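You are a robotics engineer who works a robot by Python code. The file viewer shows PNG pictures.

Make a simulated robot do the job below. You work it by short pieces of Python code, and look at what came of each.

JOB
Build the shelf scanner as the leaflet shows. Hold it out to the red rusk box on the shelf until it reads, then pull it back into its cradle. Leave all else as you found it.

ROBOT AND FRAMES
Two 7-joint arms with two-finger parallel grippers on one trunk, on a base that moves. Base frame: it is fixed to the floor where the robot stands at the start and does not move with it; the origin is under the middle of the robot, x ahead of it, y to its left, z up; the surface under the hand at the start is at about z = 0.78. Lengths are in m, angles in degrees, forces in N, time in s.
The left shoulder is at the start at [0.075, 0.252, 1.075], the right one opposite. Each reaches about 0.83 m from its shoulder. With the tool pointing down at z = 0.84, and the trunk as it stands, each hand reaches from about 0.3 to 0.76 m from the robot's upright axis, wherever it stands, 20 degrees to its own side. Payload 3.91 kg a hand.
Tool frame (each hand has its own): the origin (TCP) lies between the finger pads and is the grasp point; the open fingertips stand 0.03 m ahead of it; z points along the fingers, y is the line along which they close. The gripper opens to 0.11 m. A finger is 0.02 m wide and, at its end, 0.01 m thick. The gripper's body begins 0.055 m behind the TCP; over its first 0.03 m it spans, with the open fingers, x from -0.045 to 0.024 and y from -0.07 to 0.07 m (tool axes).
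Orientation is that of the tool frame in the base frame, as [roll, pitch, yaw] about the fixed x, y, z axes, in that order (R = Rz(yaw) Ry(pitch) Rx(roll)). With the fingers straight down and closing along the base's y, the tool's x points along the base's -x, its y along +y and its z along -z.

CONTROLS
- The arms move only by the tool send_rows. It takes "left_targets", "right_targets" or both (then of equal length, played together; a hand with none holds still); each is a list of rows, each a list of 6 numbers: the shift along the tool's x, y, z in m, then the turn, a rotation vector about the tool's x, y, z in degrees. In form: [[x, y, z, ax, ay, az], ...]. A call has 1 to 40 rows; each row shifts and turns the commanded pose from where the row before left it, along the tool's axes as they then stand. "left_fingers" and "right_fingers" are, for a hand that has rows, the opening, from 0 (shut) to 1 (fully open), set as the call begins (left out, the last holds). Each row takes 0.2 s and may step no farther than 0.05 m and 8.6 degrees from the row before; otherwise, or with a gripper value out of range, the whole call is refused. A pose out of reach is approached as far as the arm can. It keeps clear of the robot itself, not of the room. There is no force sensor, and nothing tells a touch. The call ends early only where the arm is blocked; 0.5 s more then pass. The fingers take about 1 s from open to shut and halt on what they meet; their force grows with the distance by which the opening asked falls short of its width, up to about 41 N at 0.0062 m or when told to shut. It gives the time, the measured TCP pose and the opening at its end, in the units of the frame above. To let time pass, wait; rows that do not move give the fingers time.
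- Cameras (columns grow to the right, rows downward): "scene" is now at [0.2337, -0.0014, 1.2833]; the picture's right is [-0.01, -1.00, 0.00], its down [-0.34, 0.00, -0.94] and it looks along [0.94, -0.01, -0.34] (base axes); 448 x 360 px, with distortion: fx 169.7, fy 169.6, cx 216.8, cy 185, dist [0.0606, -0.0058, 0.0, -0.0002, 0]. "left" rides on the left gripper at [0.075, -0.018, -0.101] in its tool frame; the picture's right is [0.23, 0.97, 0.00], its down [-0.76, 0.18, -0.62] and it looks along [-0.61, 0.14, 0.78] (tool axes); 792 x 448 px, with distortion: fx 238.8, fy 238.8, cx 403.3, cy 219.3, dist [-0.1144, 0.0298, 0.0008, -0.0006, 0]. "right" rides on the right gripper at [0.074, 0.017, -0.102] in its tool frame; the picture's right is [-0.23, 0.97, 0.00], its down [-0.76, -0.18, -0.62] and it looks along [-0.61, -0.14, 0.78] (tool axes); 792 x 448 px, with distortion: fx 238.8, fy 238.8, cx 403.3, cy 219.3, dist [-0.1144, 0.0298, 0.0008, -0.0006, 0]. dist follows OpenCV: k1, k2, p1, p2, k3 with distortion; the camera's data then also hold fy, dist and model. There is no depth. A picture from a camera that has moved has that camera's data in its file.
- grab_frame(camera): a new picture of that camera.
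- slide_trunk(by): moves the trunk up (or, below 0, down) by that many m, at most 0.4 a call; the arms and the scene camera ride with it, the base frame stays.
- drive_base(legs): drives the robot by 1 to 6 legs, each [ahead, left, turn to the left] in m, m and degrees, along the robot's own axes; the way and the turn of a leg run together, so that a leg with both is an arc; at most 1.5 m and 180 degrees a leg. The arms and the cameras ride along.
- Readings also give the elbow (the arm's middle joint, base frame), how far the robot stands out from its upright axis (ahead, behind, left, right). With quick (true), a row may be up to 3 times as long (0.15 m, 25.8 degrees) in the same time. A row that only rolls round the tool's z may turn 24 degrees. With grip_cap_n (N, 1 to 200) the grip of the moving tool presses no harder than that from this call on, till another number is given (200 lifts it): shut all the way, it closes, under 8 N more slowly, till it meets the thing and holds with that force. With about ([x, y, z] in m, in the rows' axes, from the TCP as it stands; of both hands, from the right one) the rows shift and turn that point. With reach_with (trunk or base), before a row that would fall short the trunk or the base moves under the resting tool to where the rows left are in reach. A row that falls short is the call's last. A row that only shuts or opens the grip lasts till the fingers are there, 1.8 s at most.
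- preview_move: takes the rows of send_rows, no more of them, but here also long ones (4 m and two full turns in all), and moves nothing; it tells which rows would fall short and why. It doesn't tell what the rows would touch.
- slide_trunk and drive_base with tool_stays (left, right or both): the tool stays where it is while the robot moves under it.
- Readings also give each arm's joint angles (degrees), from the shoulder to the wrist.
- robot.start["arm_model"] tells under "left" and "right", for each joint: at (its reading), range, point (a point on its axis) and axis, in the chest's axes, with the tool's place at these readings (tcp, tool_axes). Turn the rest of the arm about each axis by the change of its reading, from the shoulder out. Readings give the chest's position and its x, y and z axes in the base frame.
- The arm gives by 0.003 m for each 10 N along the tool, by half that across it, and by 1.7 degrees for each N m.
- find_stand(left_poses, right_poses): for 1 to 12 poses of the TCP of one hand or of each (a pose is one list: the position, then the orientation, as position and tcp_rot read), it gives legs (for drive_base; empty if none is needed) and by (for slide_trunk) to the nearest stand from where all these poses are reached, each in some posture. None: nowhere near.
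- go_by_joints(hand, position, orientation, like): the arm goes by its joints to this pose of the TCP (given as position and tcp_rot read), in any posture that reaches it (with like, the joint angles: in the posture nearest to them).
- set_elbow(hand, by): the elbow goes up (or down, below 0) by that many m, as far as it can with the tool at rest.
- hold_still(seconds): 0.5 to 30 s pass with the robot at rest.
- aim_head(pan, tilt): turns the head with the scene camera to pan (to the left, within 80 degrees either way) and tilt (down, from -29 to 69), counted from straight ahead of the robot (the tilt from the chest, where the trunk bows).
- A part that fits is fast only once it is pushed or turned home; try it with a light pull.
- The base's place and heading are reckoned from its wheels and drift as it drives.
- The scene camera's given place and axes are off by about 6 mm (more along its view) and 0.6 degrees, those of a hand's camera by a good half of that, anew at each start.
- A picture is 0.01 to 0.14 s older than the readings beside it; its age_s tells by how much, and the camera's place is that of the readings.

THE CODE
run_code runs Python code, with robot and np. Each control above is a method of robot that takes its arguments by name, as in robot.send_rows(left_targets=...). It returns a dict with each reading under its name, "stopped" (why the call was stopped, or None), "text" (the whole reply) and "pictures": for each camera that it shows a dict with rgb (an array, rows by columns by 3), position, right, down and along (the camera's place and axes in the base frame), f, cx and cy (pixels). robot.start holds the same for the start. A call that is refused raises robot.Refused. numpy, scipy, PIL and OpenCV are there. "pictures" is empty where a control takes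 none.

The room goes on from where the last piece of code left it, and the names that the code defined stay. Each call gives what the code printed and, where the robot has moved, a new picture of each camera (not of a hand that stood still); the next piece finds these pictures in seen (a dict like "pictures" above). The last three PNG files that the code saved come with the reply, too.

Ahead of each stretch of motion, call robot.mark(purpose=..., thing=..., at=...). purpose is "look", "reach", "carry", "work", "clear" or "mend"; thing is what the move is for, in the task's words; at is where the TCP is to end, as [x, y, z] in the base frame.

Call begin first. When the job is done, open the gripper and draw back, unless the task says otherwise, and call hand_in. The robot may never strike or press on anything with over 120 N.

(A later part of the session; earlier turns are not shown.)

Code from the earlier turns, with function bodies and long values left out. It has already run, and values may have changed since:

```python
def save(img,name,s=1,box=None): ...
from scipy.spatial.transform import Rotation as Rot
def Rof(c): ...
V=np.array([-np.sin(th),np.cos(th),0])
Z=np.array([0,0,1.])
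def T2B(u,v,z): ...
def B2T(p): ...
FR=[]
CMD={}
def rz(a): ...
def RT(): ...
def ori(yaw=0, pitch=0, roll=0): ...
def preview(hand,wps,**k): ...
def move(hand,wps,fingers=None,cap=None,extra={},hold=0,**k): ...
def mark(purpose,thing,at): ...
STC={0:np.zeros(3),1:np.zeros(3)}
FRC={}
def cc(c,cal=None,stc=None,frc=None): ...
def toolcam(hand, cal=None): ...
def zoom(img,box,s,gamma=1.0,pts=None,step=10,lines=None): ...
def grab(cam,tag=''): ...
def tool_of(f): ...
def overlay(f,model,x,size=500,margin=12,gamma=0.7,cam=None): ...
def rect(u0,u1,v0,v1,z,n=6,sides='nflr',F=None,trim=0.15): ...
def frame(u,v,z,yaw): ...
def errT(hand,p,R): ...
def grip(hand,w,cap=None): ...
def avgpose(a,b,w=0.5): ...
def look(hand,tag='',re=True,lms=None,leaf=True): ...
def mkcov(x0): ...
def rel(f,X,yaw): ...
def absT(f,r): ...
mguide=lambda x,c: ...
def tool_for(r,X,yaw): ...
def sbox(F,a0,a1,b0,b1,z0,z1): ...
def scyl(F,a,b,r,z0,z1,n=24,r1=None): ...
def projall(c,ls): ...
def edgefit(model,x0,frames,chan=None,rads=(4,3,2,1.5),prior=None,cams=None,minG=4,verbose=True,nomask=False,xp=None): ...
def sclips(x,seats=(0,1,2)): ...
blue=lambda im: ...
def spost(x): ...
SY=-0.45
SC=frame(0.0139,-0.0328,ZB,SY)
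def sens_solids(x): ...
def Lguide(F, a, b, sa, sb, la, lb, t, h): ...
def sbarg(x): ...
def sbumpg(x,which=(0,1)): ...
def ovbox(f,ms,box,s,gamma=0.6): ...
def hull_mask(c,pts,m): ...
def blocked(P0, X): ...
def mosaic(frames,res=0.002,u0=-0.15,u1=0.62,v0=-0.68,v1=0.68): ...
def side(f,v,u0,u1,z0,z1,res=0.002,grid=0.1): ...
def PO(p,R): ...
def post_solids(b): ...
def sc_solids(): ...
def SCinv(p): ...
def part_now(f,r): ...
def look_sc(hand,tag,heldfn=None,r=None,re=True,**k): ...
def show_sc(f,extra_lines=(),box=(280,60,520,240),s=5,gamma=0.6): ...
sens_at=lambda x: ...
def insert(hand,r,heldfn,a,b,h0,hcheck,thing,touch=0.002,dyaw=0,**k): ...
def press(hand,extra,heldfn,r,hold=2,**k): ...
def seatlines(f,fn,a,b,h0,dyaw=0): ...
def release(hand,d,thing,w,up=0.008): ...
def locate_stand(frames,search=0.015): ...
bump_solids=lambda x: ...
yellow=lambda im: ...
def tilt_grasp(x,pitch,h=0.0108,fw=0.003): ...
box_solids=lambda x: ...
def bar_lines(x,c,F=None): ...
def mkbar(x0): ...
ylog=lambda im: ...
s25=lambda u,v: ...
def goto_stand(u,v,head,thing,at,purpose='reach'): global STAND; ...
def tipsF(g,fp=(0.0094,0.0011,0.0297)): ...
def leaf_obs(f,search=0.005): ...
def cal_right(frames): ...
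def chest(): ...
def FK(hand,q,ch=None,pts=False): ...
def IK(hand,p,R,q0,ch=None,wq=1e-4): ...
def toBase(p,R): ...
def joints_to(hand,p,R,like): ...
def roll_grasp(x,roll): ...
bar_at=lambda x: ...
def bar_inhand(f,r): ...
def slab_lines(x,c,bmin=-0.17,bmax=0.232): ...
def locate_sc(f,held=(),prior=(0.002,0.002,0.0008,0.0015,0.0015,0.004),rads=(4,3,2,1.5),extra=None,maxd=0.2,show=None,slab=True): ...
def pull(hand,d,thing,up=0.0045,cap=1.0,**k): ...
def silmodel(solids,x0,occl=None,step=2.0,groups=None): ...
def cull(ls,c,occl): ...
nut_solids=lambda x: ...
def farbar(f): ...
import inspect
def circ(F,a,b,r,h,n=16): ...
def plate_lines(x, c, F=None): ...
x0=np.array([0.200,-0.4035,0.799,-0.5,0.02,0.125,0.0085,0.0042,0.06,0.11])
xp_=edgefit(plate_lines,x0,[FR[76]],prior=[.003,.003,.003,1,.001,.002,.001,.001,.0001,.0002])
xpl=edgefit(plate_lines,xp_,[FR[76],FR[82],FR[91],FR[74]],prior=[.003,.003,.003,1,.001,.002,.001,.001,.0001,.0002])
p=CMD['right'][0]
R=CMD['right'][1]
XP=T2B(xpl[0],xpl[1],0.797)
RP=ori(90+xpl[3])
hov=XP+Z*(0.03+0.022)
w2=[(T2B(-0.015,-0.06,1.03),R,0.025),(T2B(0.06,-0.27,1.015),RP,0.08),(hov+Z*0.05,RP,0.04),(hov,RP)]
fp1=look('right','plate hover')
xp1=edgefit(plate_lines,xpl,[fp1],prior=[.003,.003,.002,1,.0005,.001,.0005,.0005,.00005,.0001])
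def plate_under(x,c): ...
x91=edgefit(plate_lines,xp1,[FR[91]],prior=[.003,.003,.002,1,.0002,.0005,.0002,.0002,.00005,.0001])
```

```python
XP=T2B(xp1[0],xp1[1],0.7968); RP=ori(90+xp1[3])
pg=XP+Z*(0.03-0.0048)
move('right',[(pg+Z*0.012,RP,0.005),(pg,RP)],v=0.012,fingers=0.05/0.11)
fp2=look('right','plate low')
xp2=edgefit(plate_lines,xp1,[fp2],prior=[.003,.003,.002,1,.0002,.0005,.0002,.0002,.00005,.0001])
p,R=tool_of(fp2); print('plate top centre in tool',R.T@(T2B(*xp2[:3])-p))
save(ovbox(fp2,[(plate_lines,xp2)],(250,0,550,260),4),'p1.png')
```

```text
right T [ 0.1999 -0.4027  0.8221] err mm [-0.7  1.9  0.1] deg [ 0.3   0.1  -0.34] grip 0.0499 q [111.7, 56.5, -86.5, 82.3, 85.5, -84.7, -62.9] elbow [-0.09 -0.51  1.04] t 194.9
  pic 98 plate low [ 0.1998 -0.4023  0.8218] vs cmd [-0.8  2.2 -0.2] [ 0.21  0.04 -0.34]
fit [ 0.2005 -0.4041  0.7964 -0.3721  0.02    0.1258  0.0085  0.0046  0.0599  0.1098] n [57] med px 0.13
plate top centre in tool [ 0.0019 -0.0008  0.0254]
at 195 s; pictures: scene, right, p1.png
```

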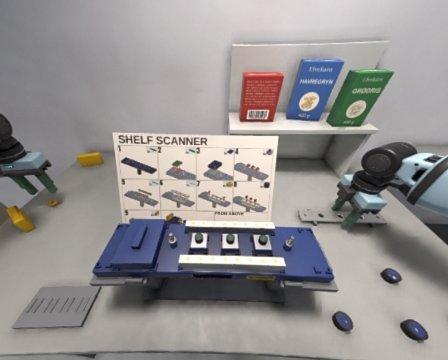

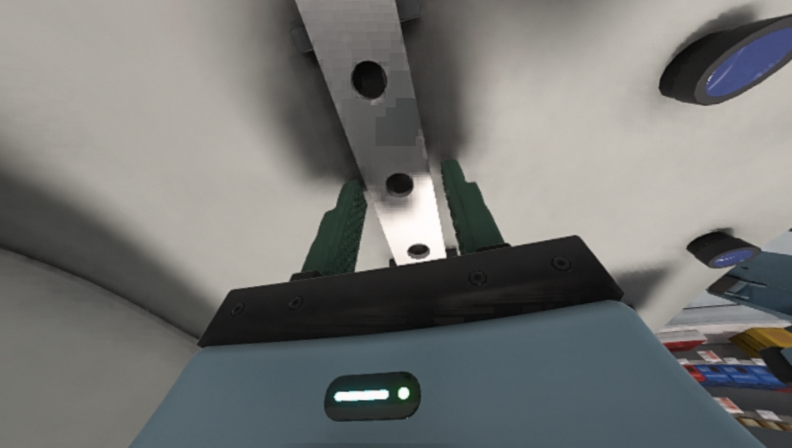

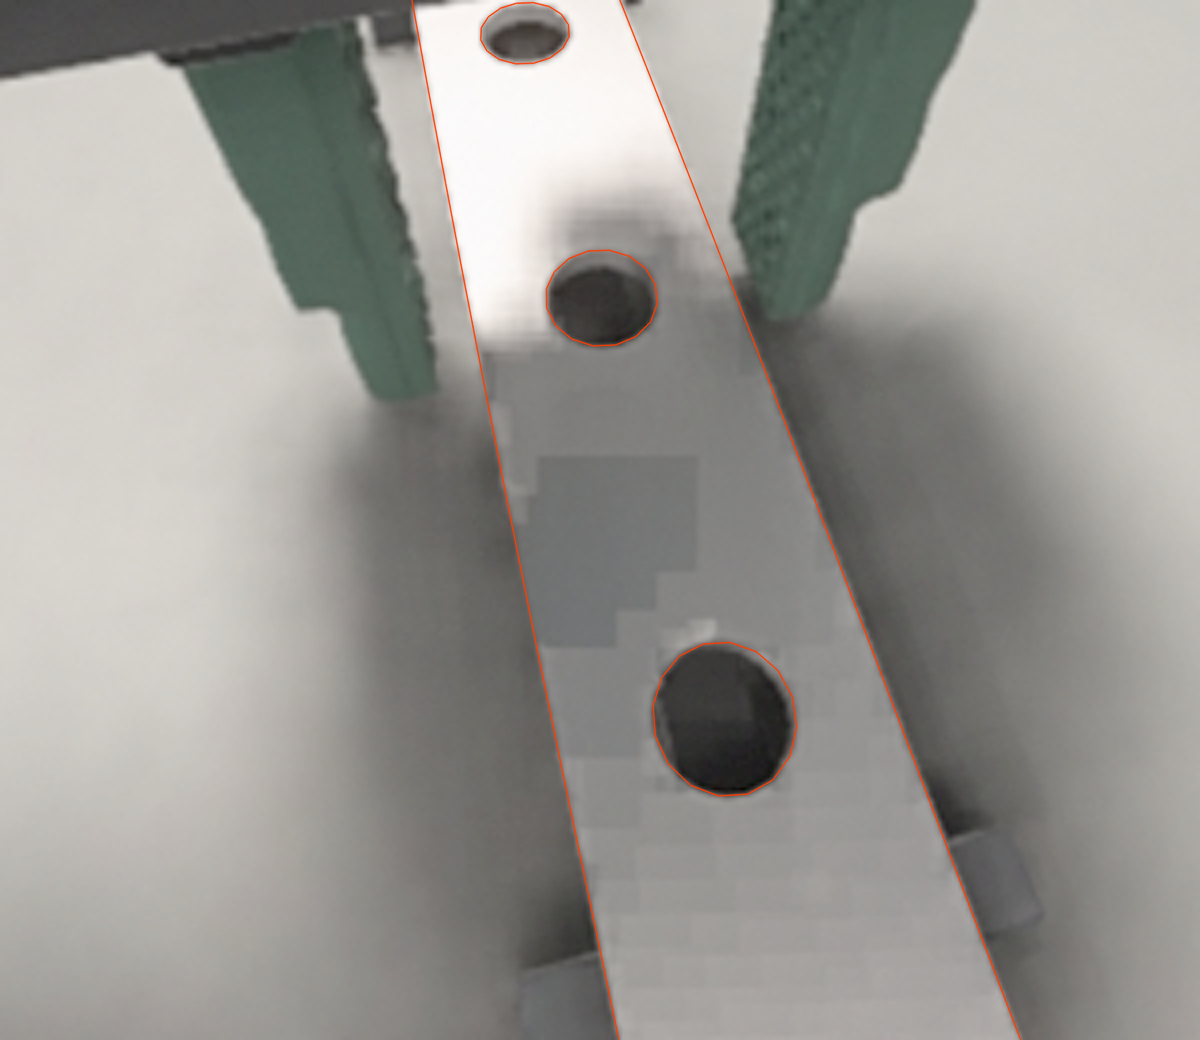

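```python
grip('right',0.0,cap=30)
fp3=look('right','plate gripped')
xp3=edgefit(plate_lines,xp2,[fp3],prior=[.003,.003,.002,1,.0002,.0005,.0002,.0002,.00005,.0001])
p,R=tool_of(fp3); print('plate top centre in tool',R.T@(T2B(*xp3[:3])-p))
rpl=rel(fp3,T2B(*xp3[:3]),xp3[3]); print(rpl)
save(ovbox(fp3,[(plate_lines,xp3)],(250,0,550,260),4),'p1.png')
```

```text
right T [ 0.1999 -0.4026  0.8221] err mm [ 0.1 -0.2  0.3] deg [-0.01 -0.04  0.1 ] grip 0.0397 q [111.7, 56.6, -86.5, 82.4, 85.5, -84.7, -62.8] elbow [-0.09 -0.51  1.04] t 196.1
  pic 99 plate gripped [ 0.1999 -0.4023  0.8218] vs cmd [0. 0. 0.] [-0.05 -0.09  0.05]
fit [ 0.1997 -0.404   0.7963 -0.3925  0.02    0.1258  0.0086  0.0046  0.0599  0.1098] n [50] med px 0.14
plate top centre in tool [0.0018 0.0001 0.0255]
(array([0.0018, 0.0001, 0.0255]), array([[-0.0048, -1.    , -0.0029],
       [-1.    ,  0.0048, -0.0007],
       [ 0.0008,  0.0029, -1.    ]]))
at 196 s; pictures: scene, right, p1.png
```

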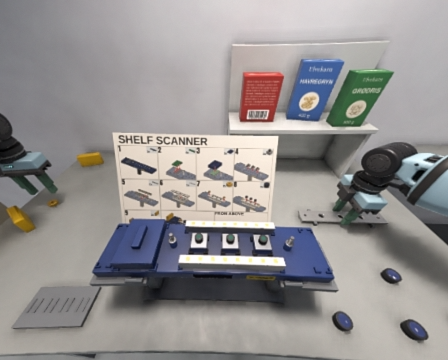

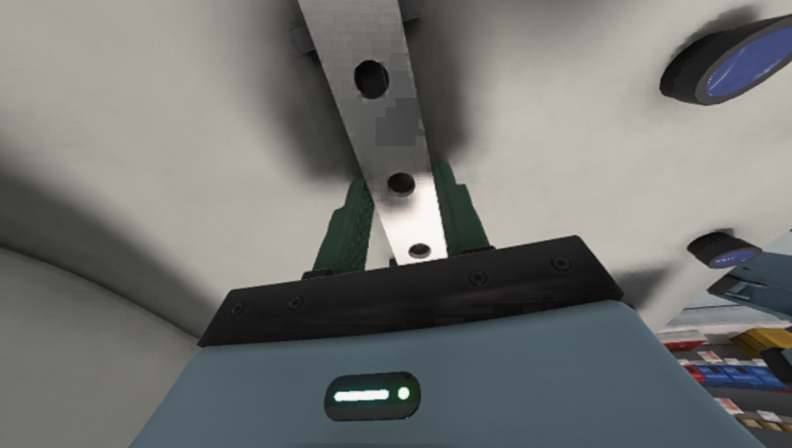

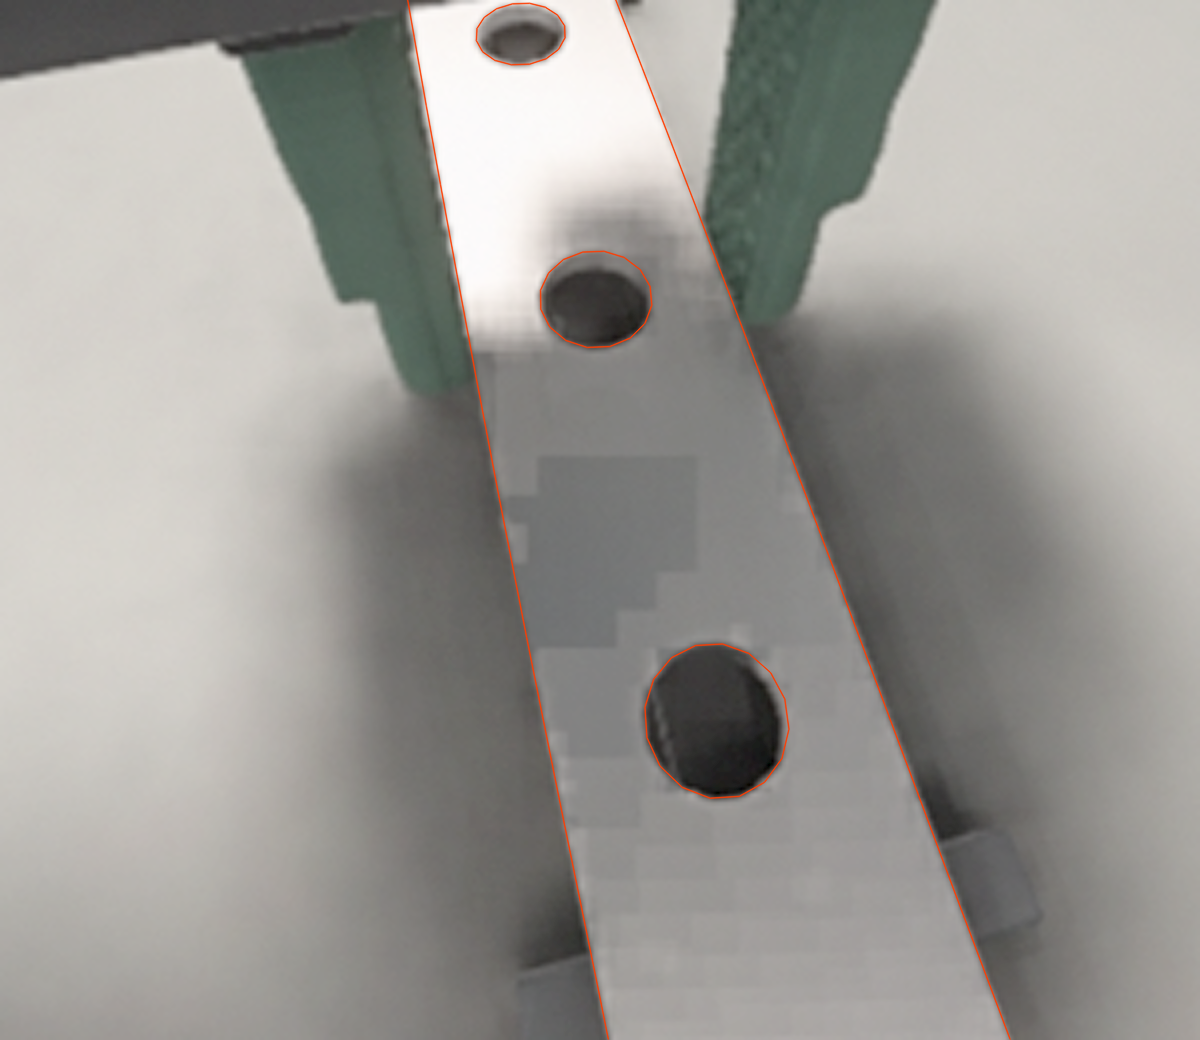

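```python
plate_at=lambda x:[sbox(frame(*x[:4]),-0.02,0.02,-0.126,0.126,-0.005,0)]
def plate_inhand(f,r):
    xn=part_now(f,r); p,R=tool_of(f); O=p+R@r[0]; Q=R@r[1]
    def m(x,c):
        Qx=Q@Rot.from_rotvec(x[3:6]).as_matrix(); Ox=O+Q@x[:3]
        return plate_lines(xp3,c,F=lambda a,b,h:Ox+Qx@np.array([a,b,h]))
    x=edgefit(m,np.zeros(6),[f],prior=[.001,.001,.001,.01,.005,.005],rads=(3,2,1.5),verbose=False)
    print('  plate in hand: shift mm',np.round(x[:3]*1e3,2),'deg',np.round(np.degrees(x[3:]),2)); return x,m
pe,Re=tool_for(rpl,SC(0,0,0.023),SY)
p,R=CMD['right']
w2=[(T2B(0.16,-0.40,0.93),R,0.05),(T2B(0.03,-0.35,1.028),Re,0.05),(pe+Z*0.045-V*0.03,Re,0.02),(pe+Z*0.026,Re)]
preview('right',[(p+Z*0.025,R)]+w2)
mark('carry','plate',pe)
move('right',[(p+Z*0.025,R)],v=0.012)
f=look('right','plate lifted',re=False); x,m=plate_inhand(f,rpl)
if np.abs(x[:3]).max()<0.001 and np.abs(np.degrees(x[3:])).max()<1:
    move('right',w2,v=0.035)
    fp4=look_sc('right','plate above',plate_at,rpl)
    x,m=plate_inhand(fp4,rpl)
    save(show_sc(fp4,m(x,cc(fp4)),box=(250,0,550,260),s=4),'p1.png')
```

```text
15 rows: every row is in reach
right T [ 0.2006 -0.4024  0.8471] err mm [ 0.8 -0.1  0.3] deg [0.04 0.04 0.05] grip 0.0396 q [113.7, 56.9, -85.2, 83.0, 86.2, -87.8, -62.7] elbow [-0.09 -0.51  1.05] t 197.4
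  pic 100 plate lifted [ 0.2011 -0.4027  0.8472] vs cmd [ 1.2 -0.4  0.4] [ 0.01  0.05 -0.  ]
  plate in hand: shift mm [-0.   -0.03 -0.09] deg [ 0.27 -0.05  0.07]
right T [ 0.0154 -0.0327  1.0073] err mm [ 1.4 -1.6  2.8] deg [-0.06  0.24  0.  ] grip 0.0396 q [134.9, 20.4, -81.7, 113.9, 106.8, -96.4, 6.7] elbow [ 0.02 -0.34  1.15] t 201.3
  pic 101 plate above [ 0.0151 -0.033   1.0067] vs cmd [ 1.1 -2.   2.3] [-0.03  0.19  0.03]
  locate_sc 101 corr mm [ 0.5 -0.3 -1.8] deg [ 0.03 -0.03 -0.73]
  tool SC [ 1.8 -0.5 74.9] vs cmd [ 1.6 -2.3  0.4] [ 0.    0.16 -0.7 ]
  part SC [ 1.6 -2.3 49.4] yaw -0.7
  plate in hand: shift mm [0.02 0.01 0.02] deg [ 0.06  0.02 -0.  ]
at 201 s; pictures: scene, right, p1.png
```

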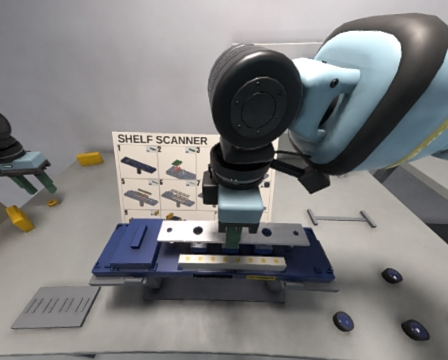

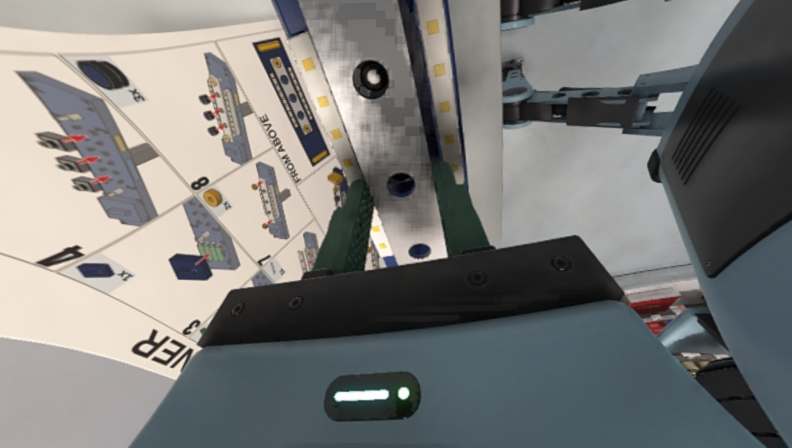

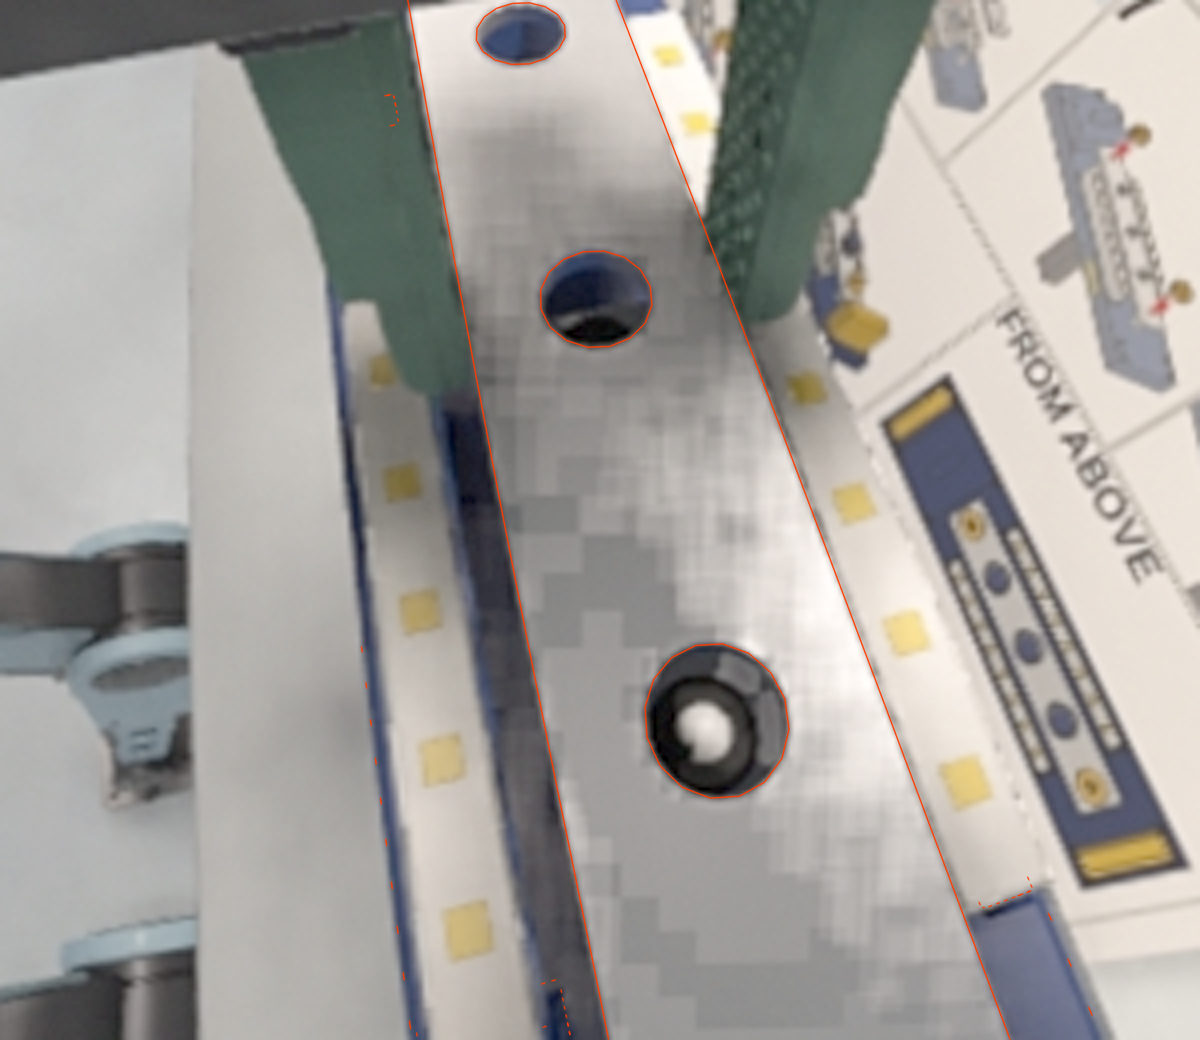

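```python
def barfit(fs,a):
    x0=np.r_[B2T(SC(a,0,0)),SY,0.007,0.09,0.0207,0.0214,0.0028]
    x=edgefit(bar_lines,x0,fs,chan=ylog,prior=[.001,.001,.001,.5,.001,.001,.00001,.0001,.0005],rads=(3,2,1.5),verbose=False)
    print(a,'bar SC',np.round(SCinv(T2B(*x[:3]))*1e3,2),'yaw',round(x[3]-SY,2),'pitch',round(x[7]*1e3,2),'led',round(x[8]*1e3,2)); return x
for i in (93,94,95,96):
    print(i,FR[i].get('tag'))
    barfit([FR[i]],0.036)
xbf=barfit([FR[95],FR[96]],0.036); xbn=barfit([FR[95],FR[96]],-0.036)
barfit([fp4],0.036); barfit([fp4],-0.036)
```

```text
93 low
0.036 bar SC [36.06 -0.06  0.74] yaw 0.04 pitch 21.44 led 2.85
94 down
0.036 bar SC [35.97 -0.01  0.79] yaw 0.06 pitch 21.44 led 2.83
95 pushed
0.036 bar SC [36.   -0.01  0.85] yaw 0.03 pitch 21.45 led 2.85
96 pulled
0.036 bar SC [36.08 -0.01  0.72] yaw 0.04 pitch 21.44 led 2.84
0.036 bar SC [36.02 -0.02  0.81] yaw 0.03 pitch 21.44 led 2.85
-0.036 bar SC [-36.13   0.06   0.76] yaw -0.01 pitch 21.45 led 2.77
0.036 bar SC [37.53 -2.27 -0.86] yaw -0.5 pitch 21.38 led 2.74
-0.036 bar SC [-34.27  -1.45  -0.98] yaw -0.52 pitch 21.39 led 2.88
at 201 s; pictures: none, as the robot has not moved
```

```python
XBF=xbf.copy(); XBN=xbn.copy()
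def led_lines(c,occl=()):
    ls=bar_lines(XBF,c)+bar_lines(XBN,c)
    return [ls[k] for k in cull(ls,c,list(occl))] if len(occl) else ls
def reset_frc(f):
    FRC[f['id']]=np.zeros(6)
    p,R=tool_of(f); pa,Ra=avgpose((p,R),f['tool']); t=toolcam(f['cam']); c=cc(f)
    FRC[f['id']]=np.r_[pa+Ra@t['position']-c['position'],Rot.from_matrix(Ra@R.T).as_rotvec()]
def locate_led(f,held=(),prior=(0.003,0.003,0.002,0.002,0.002,0.005),rads=(4,3,2,1.5)):
    c=cc(f); o=c['position']; l0=led_lines(c,held); A=np.array(l0); piv=tool_of(f)[0]
    def m(x,c_):
        Rm=Rot.from_rotvec(RT()@x[3:]).as_matrix(); return list((A-piv-RT()@x[:3])@Rm+piv)
    x=edgefit(m,np.zeros(6),[f],chan=ylog,prior=prior,rads=rads,verbose=False)
    Rm=Rot.from_rotvec(RT()@x[3:]).as_matrix(); newp=piv+RT()@x[:3]+Rm@(o-piv); newR=Rm@Rof(c)
    c0=cc(f,frc=np.zeros(6)); Q=rz(np.degrees(STC[f['stand']][2]))
    FRC[f['id']]=np.r_[Q.T@(newp-c0['position']),Q.T@Rot.from_matrix(newR@Rof(c0).T).as_rotvec()]
    print('  locate_led',f['id'],'n',len(l0),'corr mm',np.round(x[:3]*1e3,1),'deg',np.round(np.degrees(x[3:]),2))
    f['sc_lines']=l0; return x
def report(f,r):
    p,R=tool_of(f); print('  tool SC',np.round(SCinv(p)*1e3,1),'vs cmd',*errT(f['cam'],p,R))
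    if r is not None:
        x=part_now(f,r); Q=RT().T@R@r[1]; print('  part SC',np.round(SCinv(T2B(*x[:3]))*1e3,1),'yaw',round(x[3]-SY,2),'tilt',np.round(np.degrees([Q[2,1],-Q[2,0]]),2))
def look_led(hand,tag,heldfn=None,r=None,re=True,**k):
    f=look(hand,tag,re=False); locate_led(f,heldfn(part_now(f,r)) if heldfn else (),**k); report(f,r)
    if re: CMD[hand]=tool_of(f)
    return f
reset_frc(fp4); locate_led(fp4,plate_at(part_now(fp4,rpl))); report(fp4,rpl)
x,m=plate_inhand(fp4,rpl)
barrels=[circ(SC,0,b,0.008,0.030,24) for b in(-0.06,0,0.06)]
save(show_sc(fp4,m(x,cc(fp4))+barrels,box=(290,0,490,200),s=6),'p1.png')
CMD['right']=tool_of(fp4)
```

```text
locate_led 101 n 64 corr mm [-1.3  1.3  0.5] deg [-0.01 -0.02 -0.16]
  tool SC [-0.1  1.1 77.2] vs cmd [-1.8  1.7  2.3] [-0.03  0.01  0.58]
  part SC [-0.2 -0.7 51.7] yaw -0.12 tilt [-0.03  0.17]
  plate in hand: shift mm [0.02 0.01 0.02] deg [ 0.06  0.02 -0.  ]
at 201 s; pictures: p1.png
```

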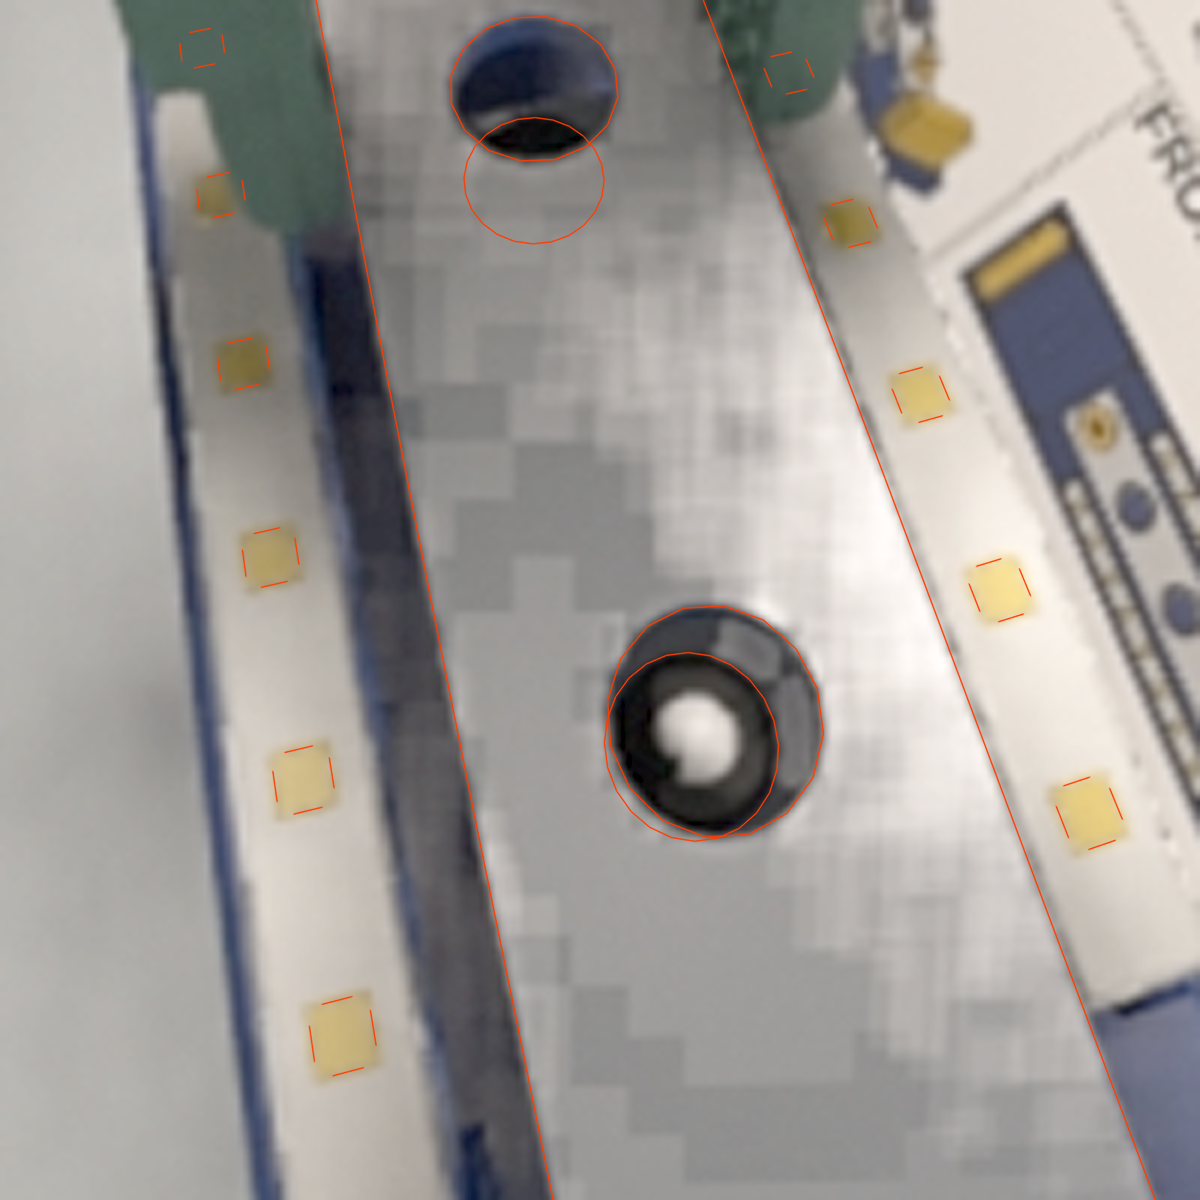

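```python
pe,Re=tool_for(rpl,SC(0,0,0.023),SY)
move('right',[(pe+Z*0.024,Re,0.002),(pe+Z*0.0215,Re)],v=0.005)
fp5=look_led('right','plate over pins',plate_at,rpl)
x=part_now(fp5,rpl); e=SCinv(T2B(*x[:3]))
if abs(e[0])<0.0009 and abs(e[1])<0.001 and abs(x[3]-SY)<0.3:
    mark('work','set plate over posts and barrels',pe)
    move('right',[(pe+Z*0.020,Re,0.001),(pe+Z*0.0135,Re)],v=0.004)
    fp6=look_led('right','plate on pins',plate_at,rpl)
    x,m=plate_inhand(fp6,rpl)
    save(show_sc(fp6,m(x,cc(fp6))+barrels,box=(290,0,490,200),s=6),'p1.png')
```

```text
right T [ 0.0161 -0.0309  0.9991] err mm [ 2.1  0.2 -0.9] deg [-0.06  0.14  0.  ] grip 0.0396 q [134.1, 20.3, -82.2, 114.3, 105.9, -95.9, 6.9] elbow [ 0.02 -0.34  1.15] t 202.1
  pic 102 plate over pins [ 0.0157 -0.0309  0.9996] vs cmd [ 1.7  0.1 -0.4] [-0.01  0.13 -0.04]
  locate_led 102 n 64 corr mm [-1.8 -0.   0.2] deg [-0.01 -0.02 -0.1 ]
  tool SC [ 0.   1.9 69.8] vs cmd [-0.1  0.1 -0.2] [-0.02  0.11 -0.14]
  part SC [-0.1  0.1 44.3] yaw -0.14 tilt [-0.02  0.11]
right T [ 0.0155 -0.03    0.9915] err mm [ 1.5  1.  -0.5] deg [ 0.04 -0.06  0.2 ] grip 0.0396 q [133.4, 20.4, -82.7, 114.8, 104.9, -95.3, 7.1] elbow [ 0.02 -0.34  1.15] t 202.9
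  pic 103 plate on pins [ 0.0153 -0.0305  0.991 ] vs cmd [ 1.3  0.6 -1. ] [-0.01 -0.04  0.06]
  locate_led 103 n 64 corr mm [-1.6 -0.3  1.2] deg [-0.02  0.   -0.19]
  tool SC [-0.2  2.1 62.2] vs cmd [-0.3  0.3  0.2] [-0.03 -0.04 -0.12]
  part SC [-0.2  0.3 36.7] yaw -0.12 tilt [-0.03 -0.04]
  plate in hand: shift mm [-0.   -0.01  0.  ] deg [-0.1  -0.03  0.03]
at 203 s; pictures: scene, right, p1.png
```

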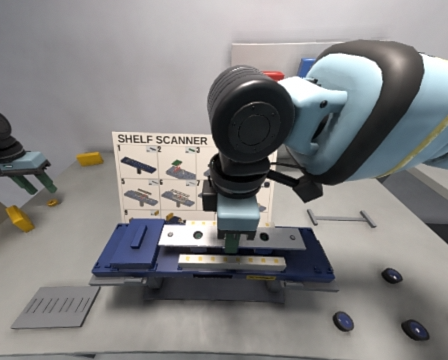

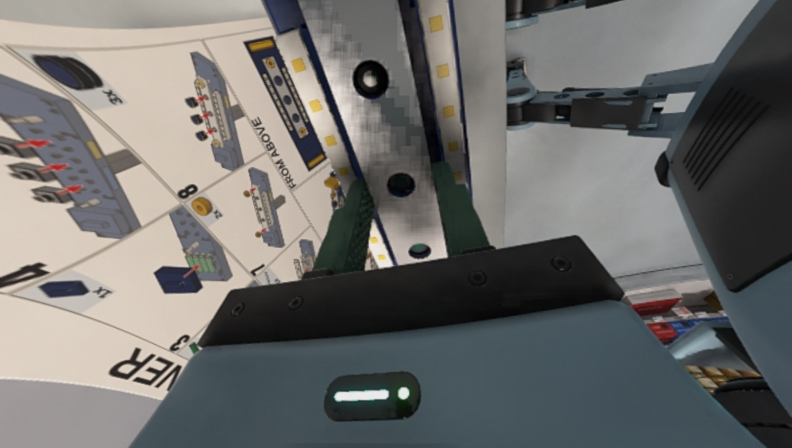

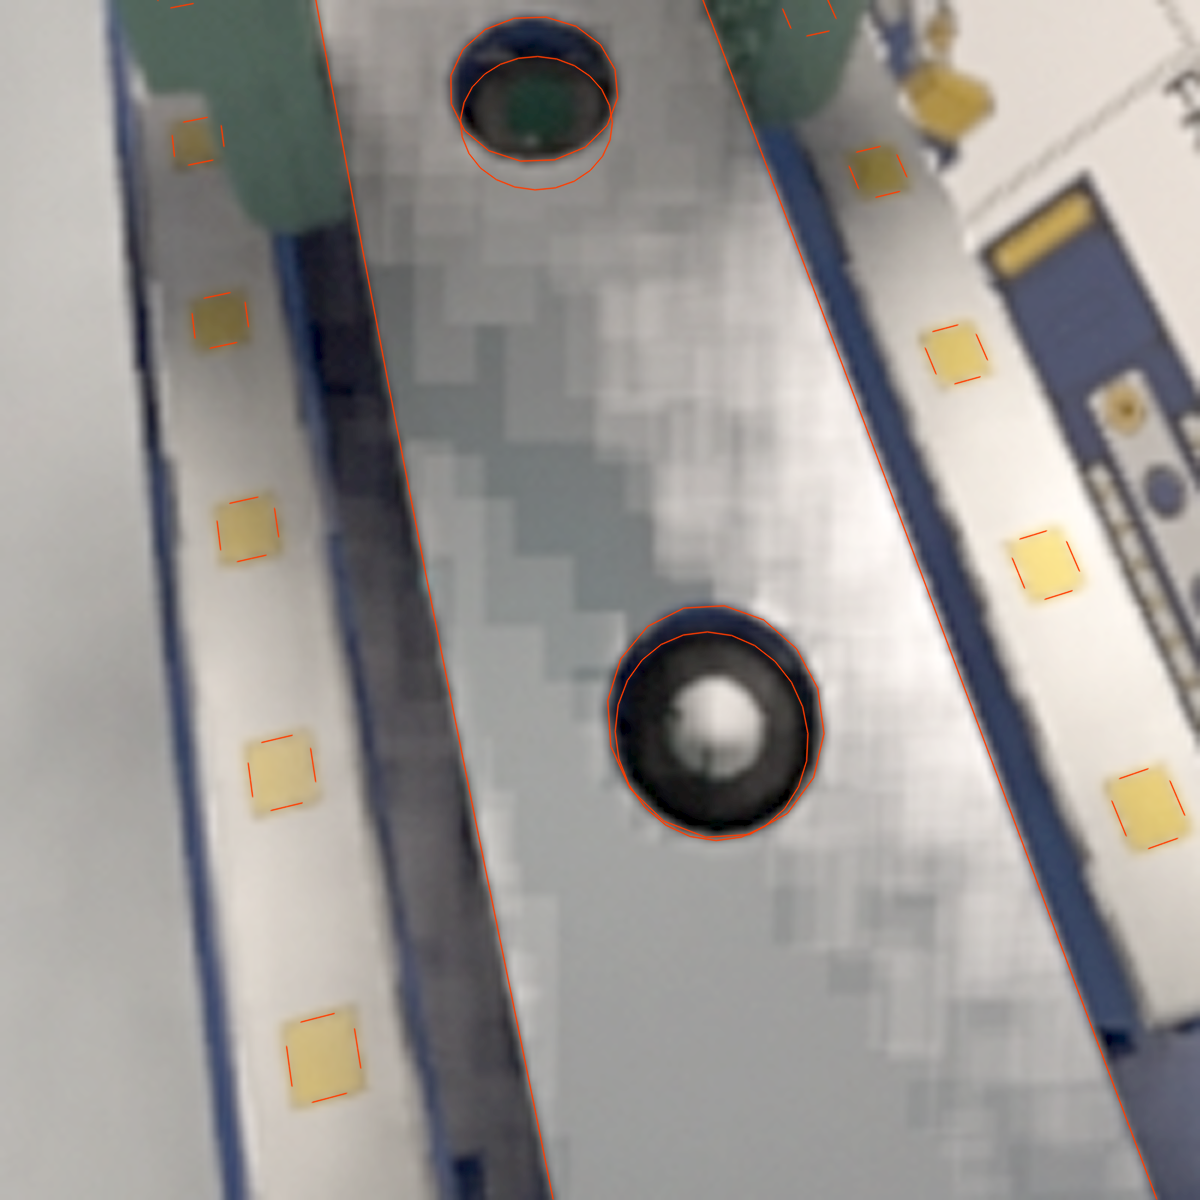

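```python
move('right',[(pe+Z*0.012,Re,0.001),(pe+Z*0.0,Re)],v=0.004,hold=1)
fp7=look_led('right','plate down',plate_at,rpl,re=False)
x,m=plate_inhand(fp7,rpl)
save(show_sc(fp7,m(x,cc(fp7))+barrels,box=(290,0,490,200),s=6),'p1.png')
```

```text
right T [ 0.0167 -0.0304  0.9822] err mm [2.7 0.7 3.7] deg [ 0.04 -0.06  0.3 ] grip 0.0396 q [132.3, 20.6, -83.4, 115.4, 103.4, -94.7, 7.0] elbow [ 0.02 -0.34  1.14] t 204.1
  pic 104 plate down [ 0.0163 -0.0311  0.9818] vs cmd [ 2.3 -0.   3.3] [ 0.02 -0.06  0.23]
  locate_led 104 n 64 corr mm [-1.9 -0.2  0.2] deg [-0.02  0.   -0.11]
  tool SC [ 0.5  1.5 52. ] vs cmd [ 0.4 -0.3  3.5] [-0.   -0.05  0.12]
  part SC [ 0.4 -0.3 26.5] yaw 0.12 tilt [-0.   -0.05]
  plate in hand: shift mm [-0.02 -0.01  0.2 ] deg [-0.07  0.    0.03]
at 204 s; pictures: scene, right, p1.png
```

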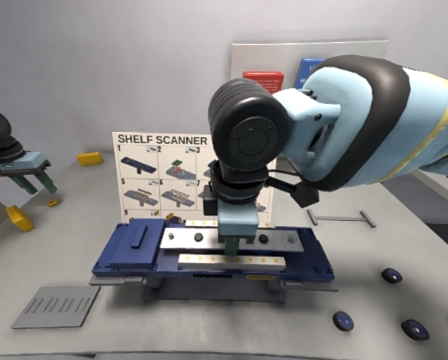

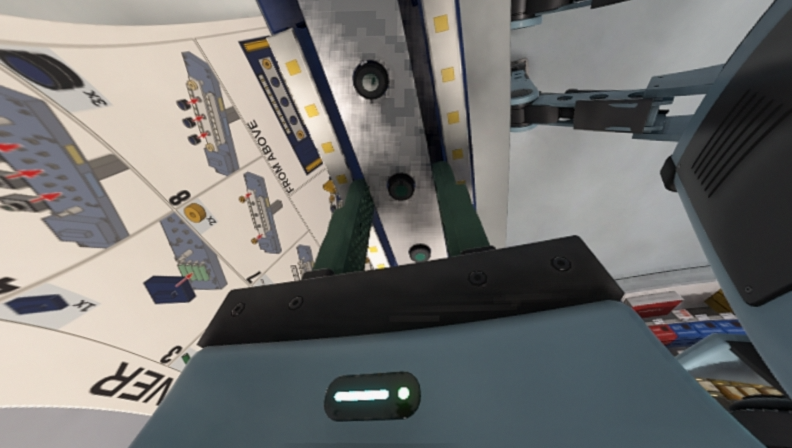

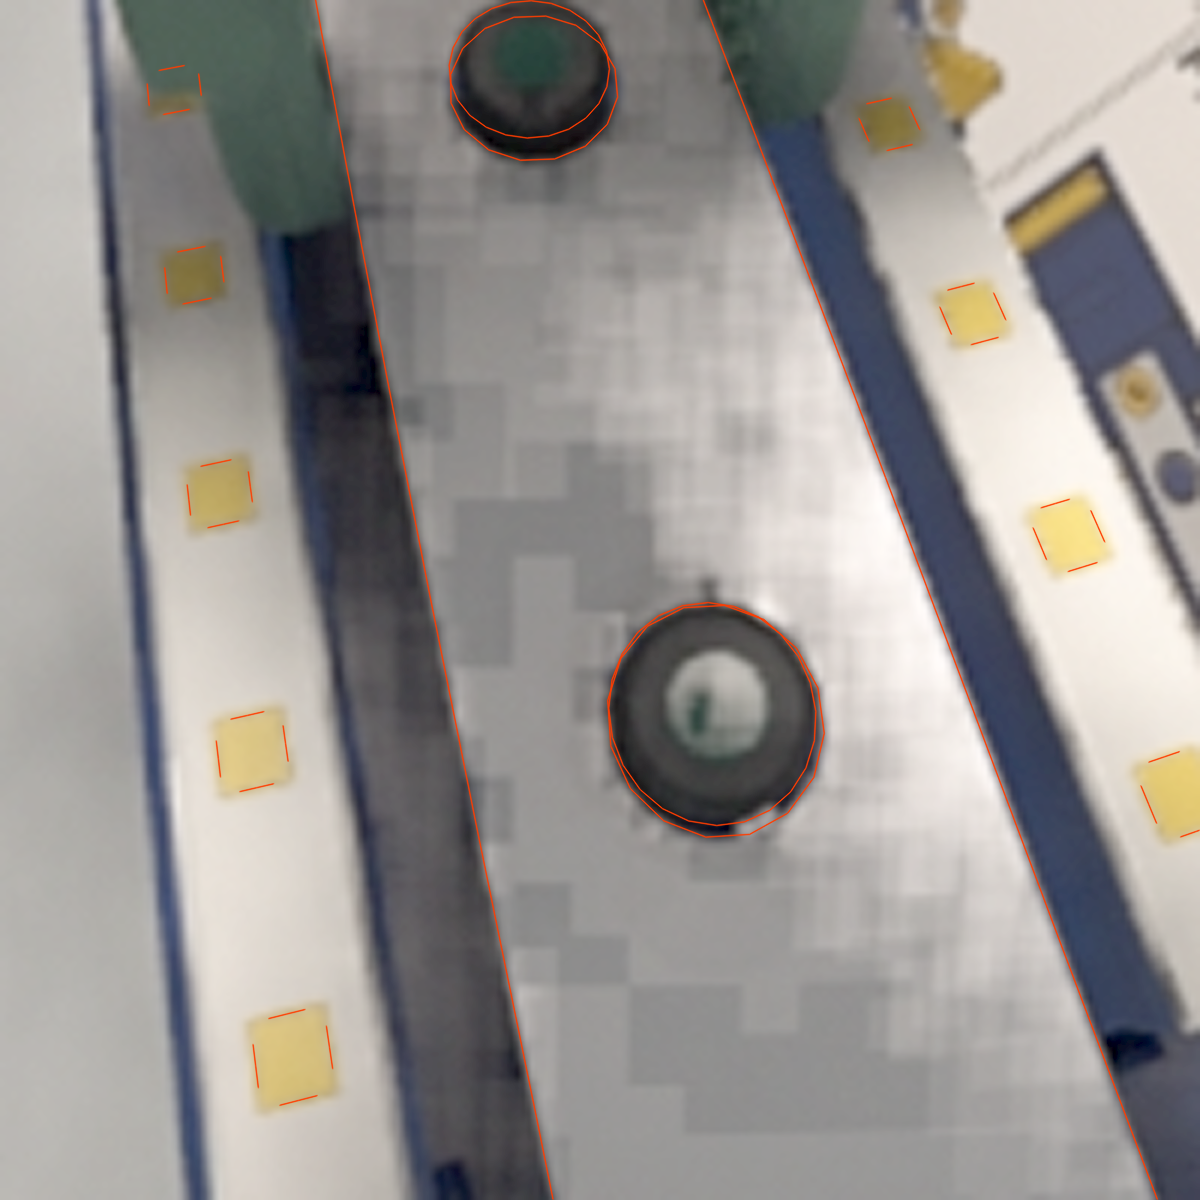

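```python
def sens_top(x,c):
    F=frame(*x[:4]); return rect(-x[4],x[4],-x[4],x[4],0,8,F=F)
for i in (94,95,96):
    x0=np.r_[B2T(SC(0,-0.06,0.02)),SY,0.015]
    x=edgefit(sens_top,x0,[FR[i]],prior=[.0004,.0004,.003,.5,.0001],rads=(3,2,1.5),verbose=False); print(i,np.round(SCinv(T2B(*x[:3]))*1e3,2),x[4])
fs=[FR[i] for i in range(84,97) if FR[i]['cam']=='right' and 'sc_lines' in FR[i]]
print([(f['id'],f['tag']) for f in fs])
for b in(-0.06,0):
    x0=np.r_[B2T(SC(0,b,0.02)),SY,0.015]
    x=edgefit(sens_top,x0,fs,prior=[.001,.001,.003,.5,.001],rads=(3,2,1.5),verbose=True); print(b,np.round(SCinv(T2B(*x[:3]))*1e3,2),x[4])
fsn=grab('scene','plate down')
save(zoom(fsn,(150,205,320,280),7,0.7,step=0),'p1.png')
```

```text
94 [  1.19 -59.51  15.93] 0.014645050137969545
95 [  1.21 -59.51  15.96] 0.014636760033589304
96 [  1.18 -59.41  15.98] 0.01463911676166259
[(92, 'bar2 hover'), (93, 'low'), (94, 'down'), (95, 'pushed'), (96, 'pulled')]
fit [ 0.0135 -0.0926  0.9485  0.037   0.0143] n [32, 32, 32, 32, 31] med px 0.25
-0.06 [  0.1  -59.83  18.46] 0.014303301869048024
fit [ 0.0131 -0.0325  0.9489 -0.1222  0.0148] n [17, 17, 18, 18, 17] med px 0.23
0 [-0.81  0.27 18.89] 0.014773887884982085
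at 204 s; pictures: p1.png
```

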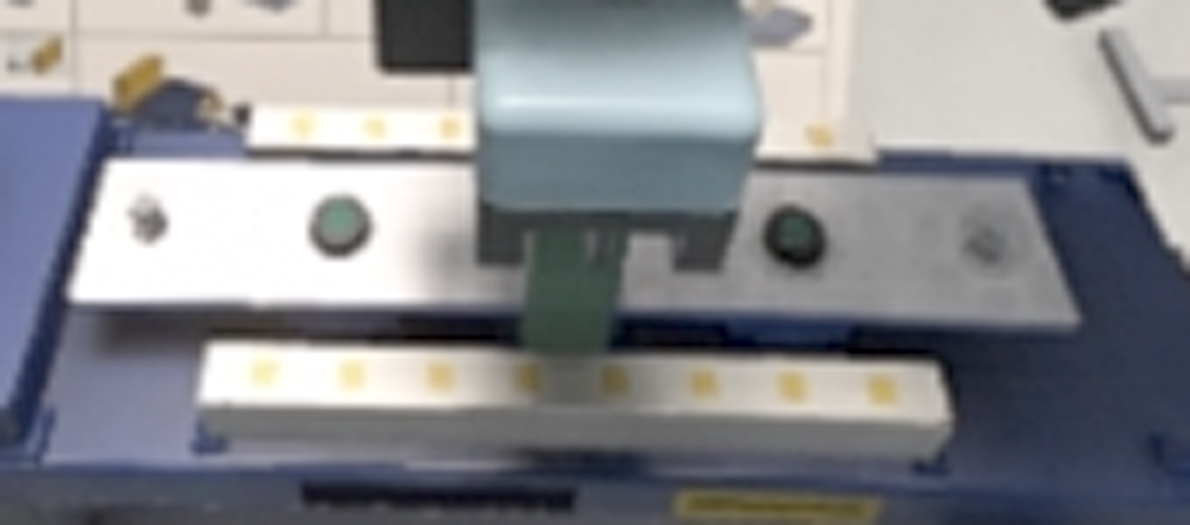

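```python
p0,R0=CMD['right']
mark('clear','let go of plate',p0+Z*0.012)
move('right',[(p0+Z*0.0042,R0)],v=0.01)
grip('right',0.045,cap=20)
fp8=look('right','plate released',re=False)
locate_led(fp8,plate_at(np.r_[B2T(SC(0,0,0.024)),SY])); report(fp8,None); CMD['right']=tool_of(fp8)
def platefit(f):
    x0=xp3.copy(); x0[:4]=np.r_[B2T(SC(0,0,0.0245)),SY]
    m=lambda x,c: plate_lines(x,c)[:2]
    x=edgefit(m,x0,[f],prior=[.001,.00001,.003,.5,.00001,.00001,.0002,.0002,.00005,.0001],rads=(3,2,1.5),verbose=False)
    print('  plate SC',np.round(SCinv(T2B(*x[:3]))*1e3,2),'yaw',round(x[3]-SY,2)); return x
x=platefit(fp8); platefit(fp7)
save(show_sc(fp8,plate_lines(x,None)+barrels,box=(290,0,490,200),s=6),'p1.png')
```

```text
right T [ 0.0168 -0.0303  0.9823] err mm [ 2.8  0.7 -0.4] deg [ 0.04 -0.06  0.3 ] grip 0.0396 q [132.3, 20.6, -83.4, 115.4, 103.5, -94.8, 7.0] elbow [ 0.02 -0.34  1.14] t 204.5
right T [ 0.0168 -0.0303  0.9824] err mm [ 2.8  0.7 -0.3] deg [ 0.03 -0.16  0.3 ] grip 0.0445 q [132.3, 20.6, -83.4, 115.4, 103.4, -94.8, 7.1] elbow [ 0.02 -0.34  1.14] t 205.1
  pic 106 plate released [ 0.0163 -0.031   0.982 ] vs cmd [ 2.3  0.  -0.7] [ 0.01 -0.14  0.23]
  locate_led 106 n 64 corr mm [-1.  -0.2  0.1] deg [ 0.01 -0.03  0.1 ]
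  tool SC [ 1.4  1.5 52.1] vs cmd [ 1.3 -0.2 -0.6] [ 0.02 -0.16  0.32]
  plate SC [ 0.85  0.01 24.79] yaw -0.11
  plate SC [ 0.45  0.   26.46] yaw 0.14
at 205 s; pictures: scene, right, p1.png
```

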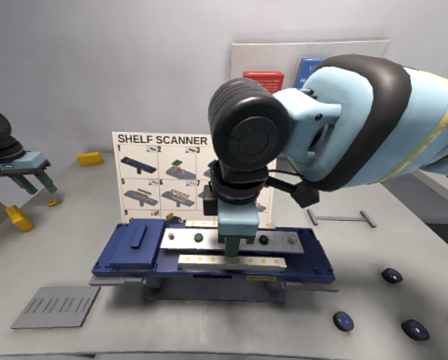

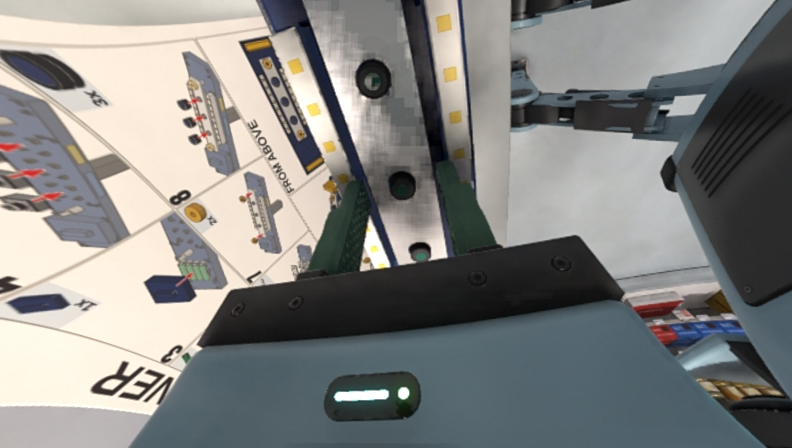

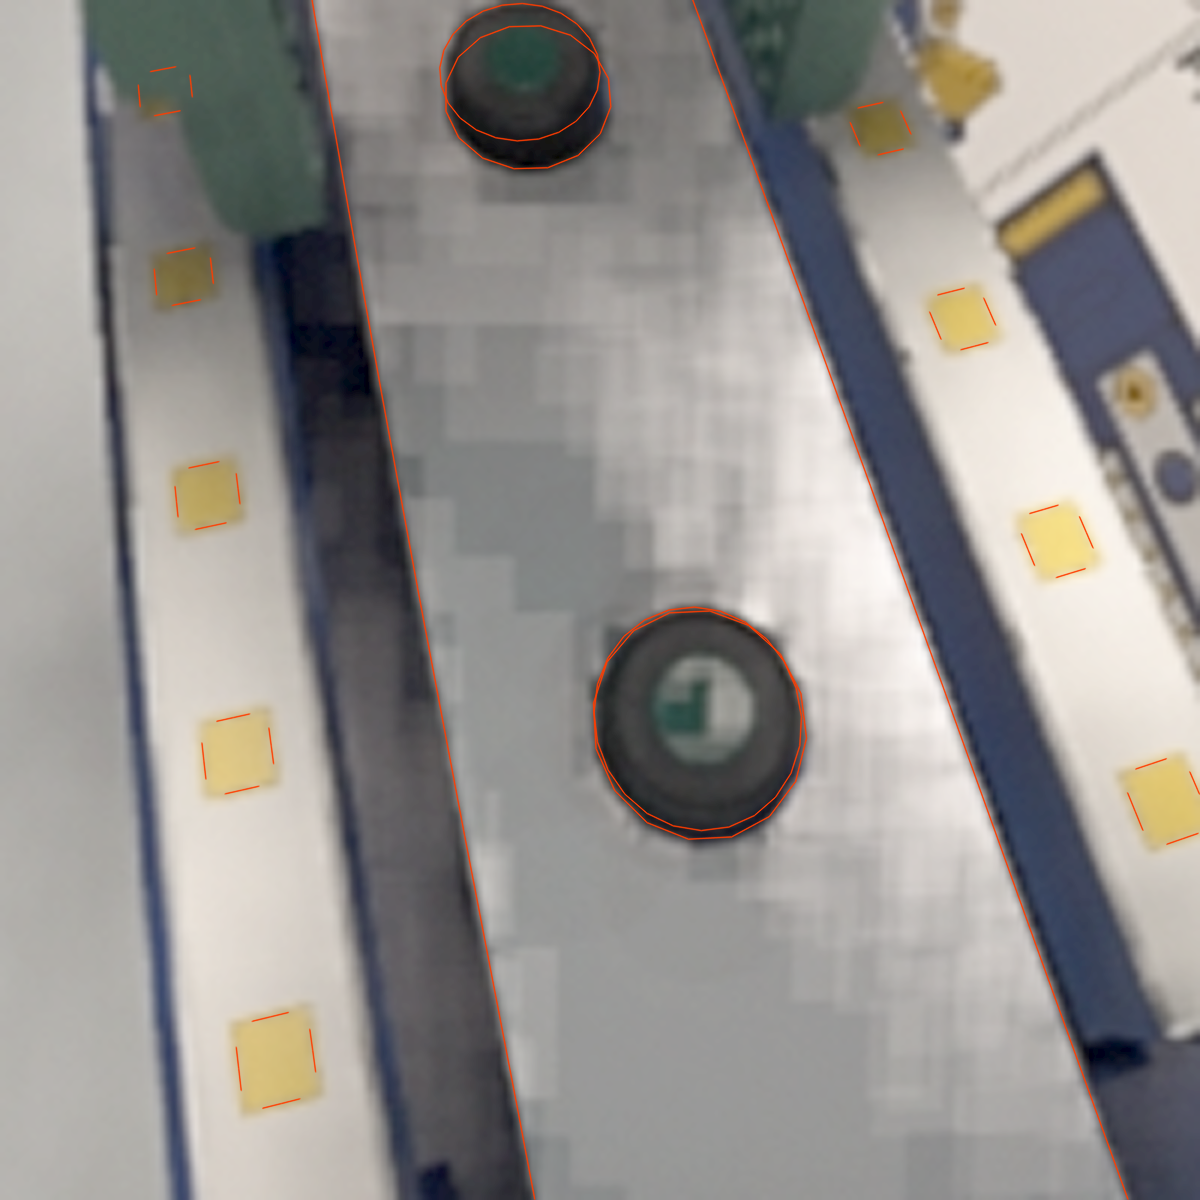

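```python
p0,R0=CMD['right']
pp=SC(0.0004,0.0,0.0248+0.03)
mark('work','press plate home',pp)
move('right',[(pp+Z*0.003,R0)],v=0.008)
grip('right',0.022,cap=20)
move('right',[(pp-Z*0.007,R0)],v=0.005,hold=2)
fp9=look('right','plate pressed',re=False)
locate_led(fp9,plate_at(np.r_[B2T(SC(0,0,0.024)),SY])); report(fp9,None)
x=platefit(fp9)
save(show_sc(fp9,plate_lines(x,None)+barrels,box=(290,0,490,200),s=6),'p1.png')
```

```text
right T [ 0.0164 -0.0321  0.9872] err mm [ 2.1  0.7 -0.6] deg [-0.09  0.01  0.08] grip 0.0447 q [132.7, 20.7, -82.9, 115.5, 104.0, -95.2, 7.1] elbow [ 0.02 -0.34  1.14] t 205.8
right T [ 0.0164 -0.0321  0.9873] err mm [ 2.1  0.7 -0.5] deg [-0.09  0.11  0.08] grip 0.0213 q [132.7, 20.7, -82.9, 115.5, 104.1, -95.2, 7.2] elbow [ 0.02 -0.34  1.14] t 206.8
right T [ 0.0143 -0.0317  0.9838] err mm [-0.   1.1  6. ] deg [-0.09  0.11  0.08] grip 0.0213 q [132.3, 20.7, -83.0, 115.5, 103.6, -95.1, 7.2] elbow [ 0.02 -0.34  1.14] t 207.7
  pic 107 plate pressed [ 0.0142 -0.0324  0.9834] vs cmd [-0.1  0.4  5.6] [-0.11  0.04 -0.  ]
  locate_led 107 n 64 corr mm [-0.2  0.2  1.3] deg [ 0.02 -0.01  0.06]
  tool SC [ 0.1  0.6 54.6] vs cmd [-0.3  0.6  6.8] [-0.09  0.03  0.05]
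  plate SC [ 0.72  0.01 24.99] yaw -0.14
at 208 s; pictures: scene, right, p1.png
```

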